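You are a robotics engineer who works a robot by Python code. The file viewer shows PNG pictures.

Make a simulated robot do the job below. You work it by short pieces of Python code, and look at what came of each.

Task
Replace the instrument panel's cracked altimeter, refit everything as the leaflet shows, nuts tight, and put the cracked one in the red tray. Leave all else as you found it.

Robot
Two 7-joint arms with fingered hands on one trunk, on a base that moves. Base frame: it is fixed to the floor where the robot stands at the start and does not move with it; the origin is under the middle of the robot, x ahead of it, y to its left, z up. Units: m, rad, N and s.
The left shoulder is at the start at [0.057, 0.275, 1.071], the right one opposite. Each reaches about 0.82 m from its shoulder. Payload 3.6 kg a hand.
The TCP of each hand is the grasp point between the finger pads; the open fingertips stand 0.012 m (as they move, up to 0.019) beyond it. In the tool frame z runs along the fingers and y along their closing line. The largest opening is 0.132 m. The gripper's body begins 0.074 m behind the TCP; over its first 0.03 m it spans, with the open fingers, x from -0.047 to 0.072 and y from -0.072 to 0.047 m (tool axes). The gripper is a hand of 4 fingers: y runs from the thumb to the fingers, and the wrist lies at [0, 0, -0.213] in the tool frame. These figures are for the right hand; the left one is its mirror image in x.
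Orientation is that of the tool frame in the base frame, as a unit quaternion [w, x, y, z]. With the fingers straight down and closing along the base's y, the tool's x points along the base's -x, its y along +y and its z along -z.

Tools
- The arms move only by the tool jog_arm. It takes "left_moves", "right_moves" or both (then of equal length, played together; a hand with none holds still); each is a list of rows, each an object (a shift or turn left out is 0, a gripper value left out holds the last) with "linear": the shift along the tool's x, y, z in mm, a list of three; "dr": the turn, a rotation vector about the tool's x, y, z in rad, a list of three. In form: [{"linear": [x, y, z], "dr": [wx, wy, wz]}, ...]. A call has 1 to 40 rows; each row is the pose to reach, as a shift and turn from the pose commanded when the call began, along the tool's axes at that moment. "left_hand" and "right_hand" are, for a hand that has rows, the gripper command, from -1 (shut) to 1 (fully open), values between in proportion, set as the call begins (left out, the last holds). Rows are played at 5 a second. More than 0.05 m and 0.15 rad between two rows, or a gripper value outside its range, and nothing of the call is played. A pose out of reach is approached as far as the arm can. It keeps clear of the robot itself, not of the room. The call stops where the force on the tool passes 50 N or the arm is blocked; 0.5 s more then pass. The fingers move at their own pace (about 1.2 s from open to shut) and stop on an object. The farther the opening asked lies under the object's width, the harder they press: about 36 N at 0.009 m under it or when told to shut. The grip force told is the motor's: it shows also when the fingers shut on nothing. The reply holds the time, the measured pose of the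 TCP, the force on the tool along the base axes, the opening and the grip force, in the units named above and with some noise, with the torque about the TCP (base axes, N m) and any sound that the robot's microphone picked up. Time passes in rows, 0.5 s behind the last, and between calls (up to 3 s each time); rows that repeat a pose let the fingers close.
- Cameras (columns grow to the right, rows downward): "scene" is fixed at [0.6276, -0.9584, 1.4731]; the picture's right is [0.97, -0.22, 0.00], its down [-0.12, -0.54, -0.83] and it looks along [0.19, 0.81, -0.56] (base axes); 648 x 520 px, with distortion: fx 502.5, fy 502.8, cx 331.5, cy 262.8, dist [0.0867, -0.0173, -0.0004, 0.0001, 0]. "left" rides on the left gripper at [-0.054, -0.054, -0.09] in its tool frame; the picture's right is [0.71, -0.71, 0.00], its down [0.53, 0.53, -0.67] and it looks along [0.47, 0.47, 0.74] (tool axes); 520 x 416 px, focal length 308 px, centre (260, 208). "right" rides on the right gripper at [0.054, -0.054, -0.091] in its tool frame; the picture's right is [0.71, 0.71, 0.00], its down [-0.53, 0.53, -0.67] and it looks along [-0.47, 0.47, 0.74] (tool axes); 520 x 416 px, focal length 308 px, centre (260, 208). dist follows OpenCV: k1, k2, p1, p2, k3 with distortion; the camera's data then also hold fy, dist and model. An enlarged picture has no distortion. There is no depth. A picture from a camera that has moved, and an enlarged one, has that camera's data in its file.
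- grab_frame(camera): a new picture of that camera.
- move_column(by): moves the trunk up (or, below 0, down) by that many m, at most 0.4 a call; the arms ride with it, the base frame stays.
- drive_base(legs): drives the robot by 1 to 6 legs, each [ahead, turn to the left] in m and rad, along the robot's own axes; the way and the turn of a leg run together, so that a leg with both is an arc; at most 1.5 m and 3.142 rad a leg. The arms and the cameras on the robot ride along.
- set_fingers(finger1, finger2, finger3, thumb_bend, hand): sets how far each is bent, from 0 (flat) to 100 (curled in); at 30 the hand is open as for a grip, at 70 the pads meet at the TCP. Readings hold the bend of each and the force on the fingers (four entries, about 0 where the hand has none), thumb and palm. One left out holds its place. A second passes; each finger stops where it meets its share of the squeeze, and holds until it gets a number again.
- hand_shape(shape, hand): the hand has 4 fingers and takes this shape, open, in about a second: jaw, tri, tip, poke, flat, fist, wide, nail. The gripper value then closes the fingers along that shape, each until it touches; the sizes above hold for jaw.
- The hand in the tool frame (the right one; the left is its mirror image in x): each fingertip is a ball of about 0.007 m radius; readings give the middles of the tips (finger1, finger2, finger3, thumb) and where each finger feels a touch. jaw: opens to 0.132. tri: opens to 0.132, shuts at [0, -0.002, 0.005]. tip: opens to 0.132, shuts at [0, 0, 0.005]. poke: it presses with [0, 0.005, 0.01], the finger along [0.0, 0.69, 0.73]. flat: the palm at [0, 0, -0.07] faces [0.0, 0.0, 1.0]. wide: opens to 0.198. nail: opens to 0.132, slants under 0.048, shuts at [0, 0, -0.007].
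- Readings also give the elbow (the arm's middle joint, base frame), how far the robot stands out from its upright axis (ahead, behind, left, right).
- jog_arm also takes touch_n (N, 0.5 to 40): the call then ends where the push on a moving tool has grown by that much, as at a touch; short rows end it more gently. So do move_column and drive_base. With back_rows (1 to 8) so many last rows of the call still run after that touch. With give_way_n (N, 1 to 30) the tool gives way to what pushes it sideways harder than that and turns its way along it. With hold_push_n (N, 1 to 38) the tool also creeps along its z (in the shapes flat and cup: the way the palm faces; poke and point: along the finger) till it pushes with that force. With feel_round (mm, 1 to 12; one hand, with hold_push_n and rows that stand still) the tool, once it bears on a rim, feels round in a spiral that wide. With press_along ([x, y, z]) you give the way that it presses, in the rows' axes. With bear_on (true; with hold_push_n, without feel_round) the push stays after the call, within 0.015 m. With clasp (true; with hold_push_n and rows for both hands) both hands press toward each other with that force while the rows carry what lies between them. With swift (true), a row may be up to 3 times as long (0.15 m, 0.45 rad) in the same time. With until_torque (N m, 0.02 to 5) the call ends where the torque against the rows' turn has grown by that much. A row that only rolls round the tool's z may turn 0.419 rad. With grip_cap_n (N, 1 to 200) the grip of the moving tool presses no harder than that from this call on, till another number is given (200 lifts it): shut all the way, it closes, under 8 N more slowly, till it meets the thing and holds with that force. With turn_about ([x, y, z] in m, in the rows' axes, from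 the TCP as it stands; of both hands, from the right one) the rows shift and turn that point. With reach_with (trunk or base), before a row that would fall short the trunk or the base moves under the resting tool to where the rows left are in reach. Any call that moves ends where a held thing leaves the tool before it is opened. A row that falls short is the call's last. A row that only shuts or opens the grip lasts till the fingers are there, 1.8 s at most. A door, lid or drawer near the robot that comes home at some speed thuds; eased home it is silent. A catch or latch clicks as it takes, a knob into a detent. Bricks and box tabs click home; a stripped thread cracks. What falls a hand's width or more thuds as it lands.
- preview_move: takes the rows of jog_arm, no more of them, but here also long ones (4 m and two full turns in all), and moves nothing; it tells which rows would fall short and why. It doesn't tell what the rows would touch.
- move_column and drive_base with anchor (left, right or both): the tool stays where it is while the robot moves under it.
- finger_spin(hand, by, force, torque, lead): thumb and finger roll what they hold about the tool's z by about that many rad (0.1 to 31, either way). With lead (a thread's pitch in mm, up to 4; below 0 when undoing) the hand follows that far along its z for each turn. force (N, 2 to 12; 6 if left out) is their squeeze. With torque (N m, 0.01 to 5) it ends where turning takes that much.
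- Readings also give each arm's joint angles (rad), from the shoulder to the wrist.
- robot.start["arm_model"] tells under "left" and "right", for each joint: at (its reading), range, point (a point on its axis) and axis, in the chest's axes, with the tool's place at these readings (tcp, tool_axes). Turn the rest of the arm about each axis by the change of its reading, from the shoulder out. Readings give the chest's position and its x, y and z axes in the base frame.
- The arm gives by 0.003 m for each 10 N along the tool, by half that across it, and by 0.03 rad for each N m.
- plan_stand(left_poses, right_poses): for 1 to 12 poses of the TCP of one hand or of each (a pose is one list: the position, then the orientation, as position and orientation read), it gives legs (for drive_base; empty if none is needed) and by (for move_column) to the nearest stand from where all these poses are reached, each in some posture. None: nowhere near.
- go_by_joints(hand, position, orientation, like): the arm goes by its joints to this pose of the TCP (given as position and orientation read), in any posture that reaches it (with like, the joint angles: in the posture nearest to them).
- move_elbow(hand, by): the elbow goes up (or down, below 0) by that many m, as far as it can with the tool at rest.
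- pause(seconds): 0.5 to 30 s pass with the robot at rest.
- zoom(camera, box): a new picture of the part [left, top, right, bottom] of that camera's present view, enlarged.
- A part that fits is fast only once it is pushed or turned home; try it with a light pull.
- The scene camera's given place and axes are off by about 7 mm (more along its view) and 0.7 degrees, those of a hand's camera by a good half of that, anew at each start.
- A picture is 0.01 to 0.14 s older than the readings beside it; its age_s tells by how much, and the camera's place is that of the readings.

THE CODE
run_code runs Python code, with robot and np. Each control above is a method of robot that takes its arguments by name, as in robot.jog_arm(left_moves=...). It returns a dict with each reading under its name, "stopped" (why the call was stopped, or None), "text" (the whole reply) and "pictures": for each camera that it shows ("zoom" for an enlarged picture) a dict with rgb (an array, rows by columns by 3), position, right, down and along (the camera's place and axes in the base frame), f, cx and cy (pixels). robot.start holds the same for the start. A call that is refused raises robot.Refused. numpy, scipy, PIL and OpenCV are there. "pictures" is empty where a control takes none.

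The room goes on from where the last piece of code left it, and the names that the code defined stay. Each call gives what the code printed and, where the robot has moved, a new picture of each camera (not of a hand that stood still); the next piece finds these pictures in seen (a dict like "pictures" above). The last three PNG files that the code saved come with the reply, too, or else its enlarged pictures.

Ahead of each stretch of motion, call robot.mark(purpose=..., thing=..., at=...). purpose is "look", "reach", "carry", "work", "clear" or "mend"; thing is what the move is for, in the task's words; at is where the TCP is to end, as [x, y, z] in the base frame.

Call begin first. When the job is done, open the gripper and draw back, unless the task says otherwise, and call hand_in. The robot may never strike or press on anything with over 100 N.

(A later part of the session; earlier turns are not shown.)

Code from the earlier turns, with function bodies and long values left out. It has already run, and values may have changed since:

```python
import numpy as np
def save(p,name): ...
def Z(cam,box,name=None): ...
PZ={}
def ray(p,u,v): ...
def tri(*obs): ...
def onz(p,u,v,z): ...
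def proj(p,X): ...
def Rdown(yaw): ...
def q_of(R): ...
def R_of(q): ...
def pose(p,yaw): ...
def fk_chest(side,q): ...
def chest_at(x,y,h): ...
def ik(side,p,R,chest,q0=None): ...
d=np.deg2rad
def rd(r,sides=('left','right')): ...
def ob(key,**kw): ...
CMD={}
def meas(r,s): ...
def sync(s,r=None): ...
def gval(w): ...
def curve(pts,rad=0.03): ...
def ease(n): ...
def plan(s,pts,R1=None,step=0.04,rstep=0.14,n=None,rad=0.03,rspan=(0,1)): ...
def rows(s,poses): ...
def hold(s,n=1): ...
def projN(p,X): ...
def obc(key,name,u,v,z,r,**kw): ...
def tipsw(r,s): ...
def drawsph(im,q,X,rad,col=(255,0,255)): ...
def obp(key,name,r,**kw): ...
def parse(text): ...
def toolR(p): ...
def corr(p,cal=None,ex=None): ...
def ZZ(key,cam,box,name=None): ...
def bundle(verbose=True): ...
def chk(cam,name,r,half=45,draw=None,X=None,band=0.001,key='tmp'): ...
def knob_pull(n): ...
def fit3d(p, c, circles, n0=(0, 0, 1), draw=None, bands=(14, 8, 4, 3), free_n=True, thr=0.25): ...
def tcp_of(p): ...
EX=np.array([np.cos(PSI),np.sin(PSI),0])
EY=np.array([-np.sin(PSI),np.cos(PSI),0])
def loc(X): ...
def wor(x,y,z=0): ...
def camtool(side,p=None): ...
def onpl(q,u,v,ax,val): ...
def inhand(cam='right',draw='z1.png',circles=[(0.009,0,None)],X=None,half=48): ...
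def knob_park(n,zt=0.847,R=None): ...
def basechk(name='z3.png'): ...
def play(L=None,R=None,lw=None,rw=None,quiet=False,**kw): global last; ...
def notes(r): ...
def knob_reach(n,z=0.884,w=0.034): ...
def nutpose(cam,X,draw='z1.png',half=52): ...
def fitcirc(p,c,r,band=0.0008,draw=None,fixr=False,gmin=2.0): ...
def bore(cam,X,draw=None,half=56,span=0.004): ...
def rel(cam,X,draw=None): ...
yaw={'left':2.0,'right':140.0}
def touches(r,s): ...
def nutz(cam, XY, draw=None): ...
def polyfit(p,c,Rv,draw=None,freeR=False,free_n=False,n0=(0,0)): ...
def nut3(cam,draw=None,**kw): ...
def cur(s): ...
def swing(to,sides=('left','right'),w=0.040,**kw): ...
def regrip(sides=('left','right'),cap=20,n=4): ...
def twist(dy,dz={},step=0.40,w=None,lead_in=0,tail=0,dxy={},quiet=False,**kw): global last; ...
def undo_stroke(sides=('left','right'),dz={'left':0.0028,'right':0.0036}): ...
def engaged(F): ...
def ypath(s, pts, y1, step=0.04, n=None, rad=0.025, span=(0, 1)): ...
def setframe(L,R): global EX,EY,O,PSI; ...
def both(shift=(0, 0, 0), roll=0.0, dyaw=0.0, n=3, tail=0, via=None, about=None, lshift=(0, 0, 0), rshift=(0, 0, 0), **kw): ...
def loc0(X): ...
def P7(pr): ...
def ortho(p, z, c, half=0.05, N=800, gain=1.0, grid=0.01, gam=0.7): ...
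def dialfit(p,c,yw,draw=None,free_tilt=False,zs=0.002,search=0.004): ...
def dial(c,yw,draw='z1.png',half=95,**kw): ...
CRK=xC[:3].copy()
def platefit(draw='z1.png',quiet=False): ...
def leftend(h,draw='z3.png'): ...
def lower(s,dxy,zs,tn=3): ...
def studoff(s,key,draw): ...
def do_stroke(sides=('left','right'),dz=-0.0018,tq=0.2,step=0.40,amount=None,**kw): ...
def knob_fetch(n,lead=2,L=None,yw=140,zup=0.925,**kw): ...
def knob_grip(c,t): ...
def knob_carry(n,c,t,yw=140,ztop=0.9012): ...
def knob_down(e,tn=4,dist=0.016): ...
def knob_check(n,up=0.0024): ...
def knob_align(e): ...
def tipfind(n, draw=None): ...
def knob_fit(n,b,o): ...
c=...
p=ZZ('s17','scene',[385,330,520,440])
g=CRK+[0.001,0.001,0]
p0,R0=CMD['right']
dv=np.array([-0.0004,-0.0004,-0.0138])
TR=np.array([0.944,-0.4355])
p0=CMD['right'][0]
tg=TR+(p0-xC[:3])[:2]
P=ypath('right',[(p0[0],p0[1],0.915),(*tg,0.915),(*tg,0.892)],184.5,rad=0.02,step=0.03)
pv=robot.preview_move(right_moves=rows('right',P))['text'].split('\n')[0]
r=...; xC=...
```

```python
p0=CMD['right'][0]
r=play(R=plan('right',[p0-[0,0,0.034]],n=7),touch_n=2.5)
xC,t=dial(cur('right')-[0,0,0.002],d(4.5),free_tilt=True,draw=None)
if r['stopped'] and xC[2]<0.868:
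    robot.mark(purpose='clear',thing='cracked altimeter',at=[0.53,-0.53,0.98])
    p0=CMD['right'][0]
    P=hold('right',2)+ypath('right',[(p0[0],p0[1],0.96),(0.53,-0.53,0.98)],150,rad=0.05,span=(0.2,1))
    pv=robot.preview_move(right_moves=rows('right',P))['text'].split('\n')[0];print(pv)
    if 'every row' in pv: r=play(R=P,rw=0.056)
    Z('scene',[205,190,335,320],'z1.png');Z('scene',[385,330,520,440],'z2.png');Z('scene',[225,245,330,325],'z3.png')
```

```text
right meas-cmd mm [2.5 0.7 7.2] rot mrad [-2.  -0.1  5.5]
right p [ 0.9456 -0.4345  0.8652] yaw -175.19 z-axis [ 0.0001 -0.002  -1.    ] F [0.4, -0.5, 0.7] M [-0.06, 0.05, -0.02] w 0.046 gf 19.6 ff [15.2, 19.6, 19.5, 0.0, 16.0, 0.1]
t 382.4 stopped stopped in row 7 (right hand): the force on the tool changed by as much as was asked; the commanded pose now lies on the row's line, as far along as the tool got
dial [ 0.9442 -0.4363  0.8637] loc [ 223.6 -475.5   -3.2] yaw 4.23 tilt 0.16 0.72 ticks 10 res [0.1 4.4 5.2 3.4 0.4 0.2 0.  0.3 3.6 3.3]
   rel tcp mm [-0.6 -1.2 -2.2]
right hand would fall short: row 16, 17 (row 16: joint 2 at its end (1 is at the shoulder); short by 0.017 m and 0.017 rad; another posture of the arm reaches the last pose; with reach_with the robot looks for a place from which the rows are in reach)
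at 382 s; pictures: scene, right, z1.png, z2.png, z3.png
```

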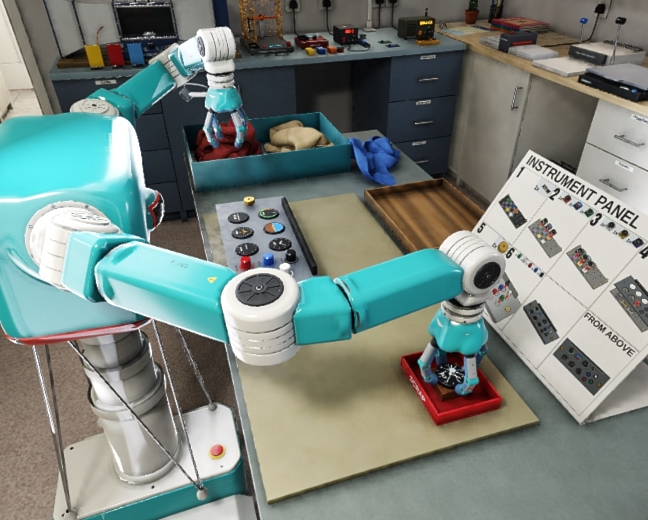

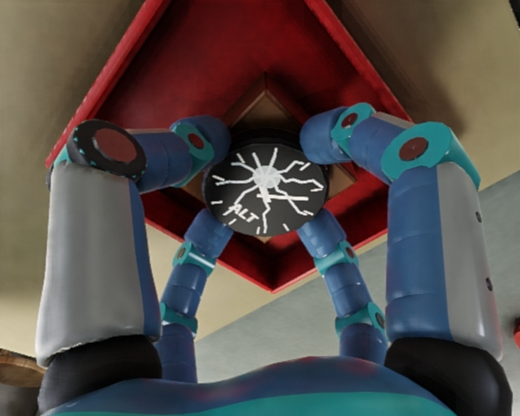

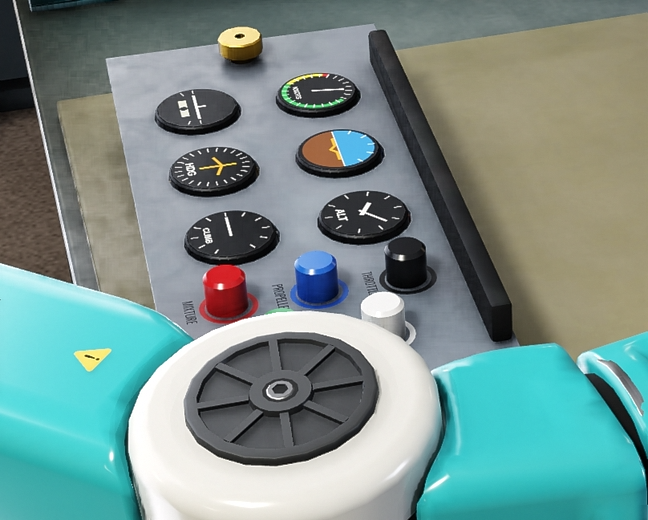

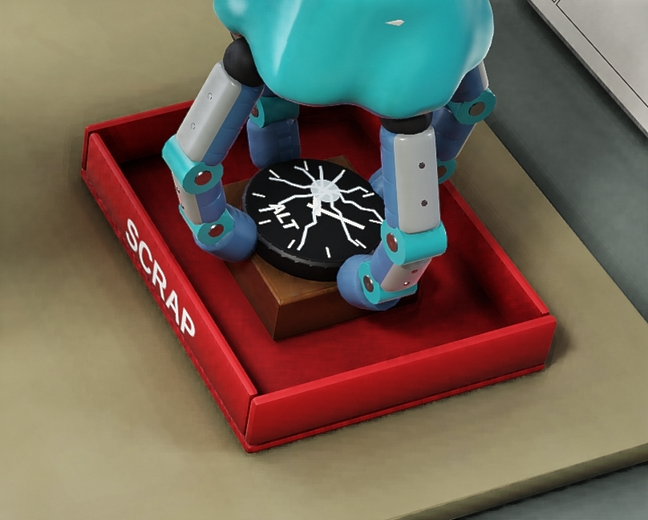

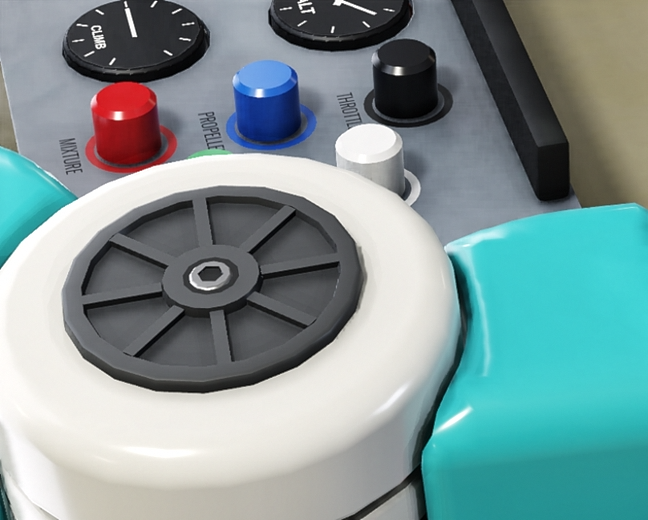

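```python
p0=CMD['right'][0]
print(p0, cur('right'))
for tgt in [(0.58,-0.50,0.98),(0.62,-0.48,0.98),(0.66,-0.46,0.99)]:
    try:
        P=hold('right',2)+ypath('right',[(p0[0],p0[1],0.96),tgt],160,rad=0.05,span=(0.2,1))
        print(tgt,len(P),robot.preview_move(right_moves=rows('right',P))['text'])
    except Exception as e:
        print(tgt,'err',e)
Z('scene',[385,330,520,440],'z2.png')
import inspect
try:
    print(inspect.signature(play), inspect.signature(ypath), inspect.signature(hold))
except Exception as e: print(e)
```

```text
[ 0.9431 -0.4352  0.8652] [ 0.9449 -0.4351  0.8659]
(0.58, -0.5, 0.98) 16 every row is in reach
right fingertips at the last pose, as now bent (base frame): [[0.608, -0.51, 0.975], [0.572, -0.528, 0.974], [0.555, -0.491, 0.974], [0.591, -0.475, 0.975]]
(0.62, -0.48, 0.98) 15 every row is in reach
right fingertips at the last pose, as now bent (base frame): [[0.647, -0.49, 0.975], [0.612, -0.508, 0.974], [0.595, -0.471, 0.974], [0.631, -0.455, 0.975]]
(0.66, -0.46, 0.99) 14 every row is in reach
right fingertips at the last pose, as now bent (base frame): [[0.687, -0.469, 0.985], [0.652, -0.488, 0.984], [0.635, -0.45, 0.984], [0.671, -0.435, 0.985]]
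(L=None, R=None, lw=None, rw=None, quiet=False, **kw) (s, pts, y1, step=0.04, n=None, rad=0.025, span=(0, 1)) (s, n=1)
at 382 s; pictures: scene, z2.png
```

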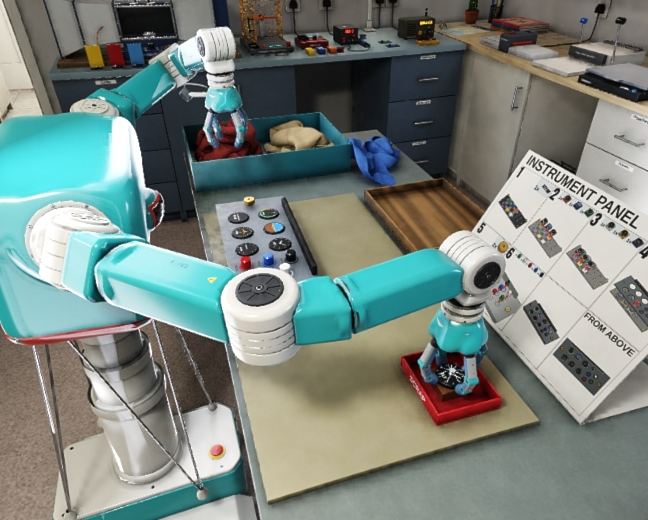

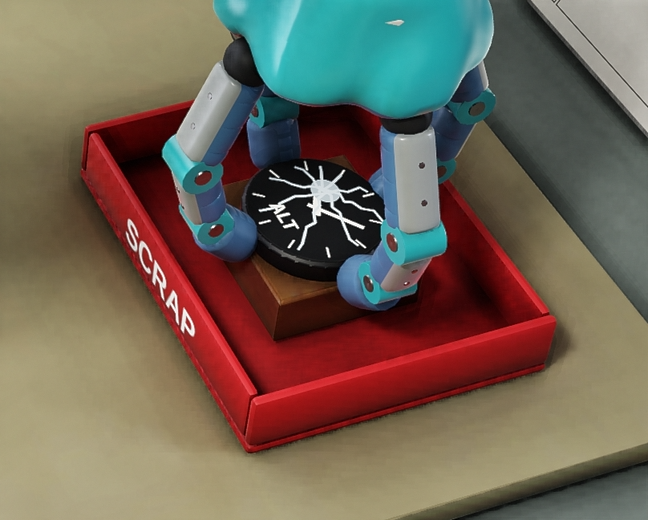

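```python
p0=CMD['right'][0]
tgt=(0.62,-0.48,0.98)
robot.mark(purpose='clear',thing='cracked altimeter',at=list(tgt))
P=hold('right',2)+ypath('right',[(p0[0],p0[1],0.96),tgt],160,rad=0.05,span=(0.2,1))
r=play(R=P,rw=0.056)
Z('scene',[205,190,335,320],'z1.png')
Z('scene',[385,330,520,440],'z2.png')
```

```text
right meas-cmd mm [ 1.3 -1.2 -1.1] rot mrad [-7.  -4.9  1.3]
right p [ 0.6213 -0.4812  0.9789] yaw 160.08 z-axis [ 0.0049 -0.0069 -1.    ] F [-0.8, 1.2, 0.1] M [0.0, 0.01, 0.01] w 0.056 gf 0.1 ff [0.0, 0.0, 0.0, 0.0, 0.0, 0.0]
t 386.5 stopped None
at 387 s; pictures: scene, right, z1.png, z2.png
```

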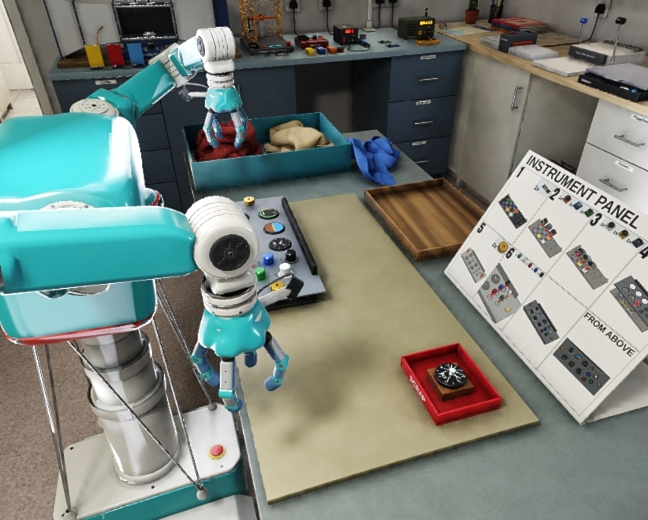

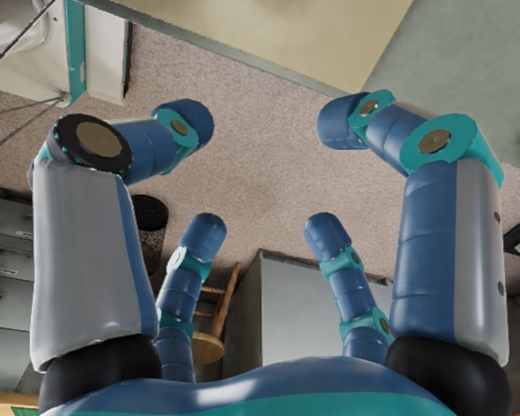

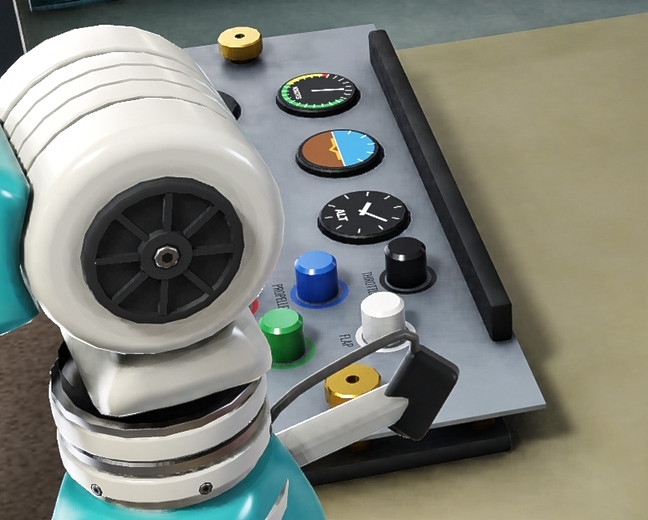

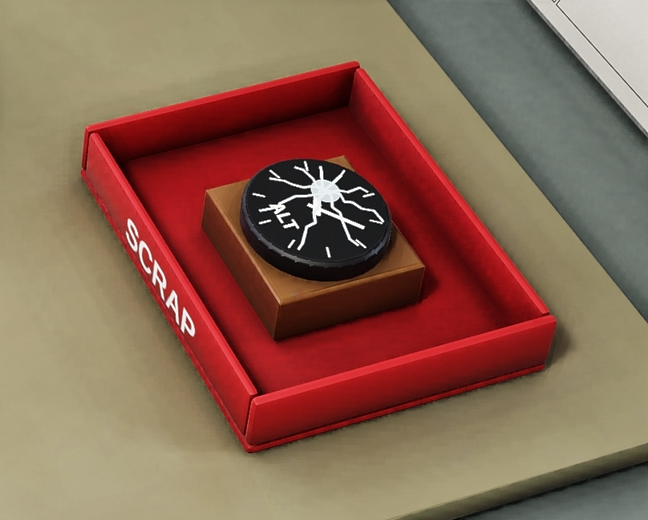

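```python
Z('scene',[540,325,630,405],'z1.png')
Z('scene',[440,145,648,425],'z2.png')
r=robot.grab_frame(camera='left')
from PIL import Image
Image.fromarray(r['pictures']['left']['rgb']).save('z3.png')
```

```text
at 387 s; pictures: z1.png, z2.png, z3.png
```

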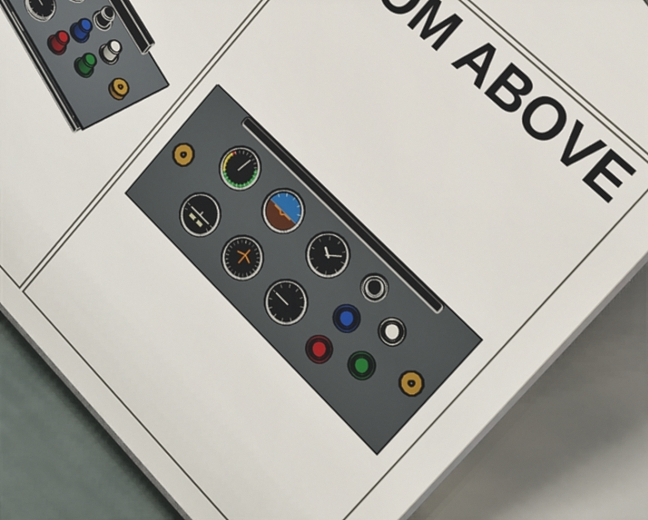

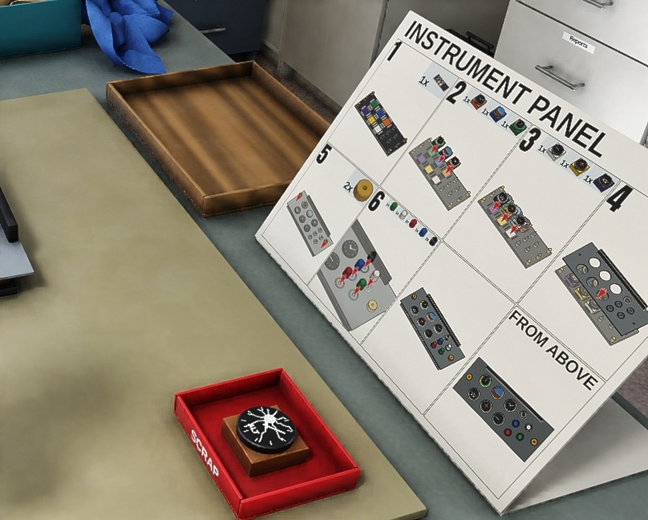

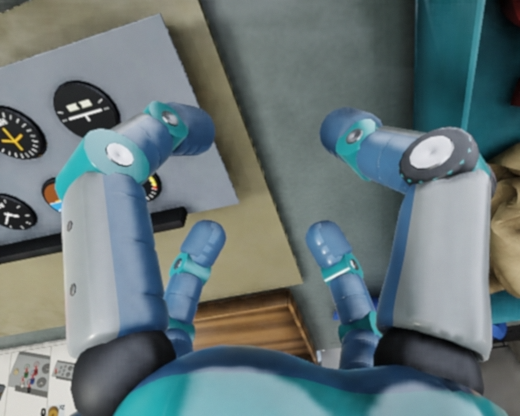

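Request:
hand_in()

```text
Handed in.
```

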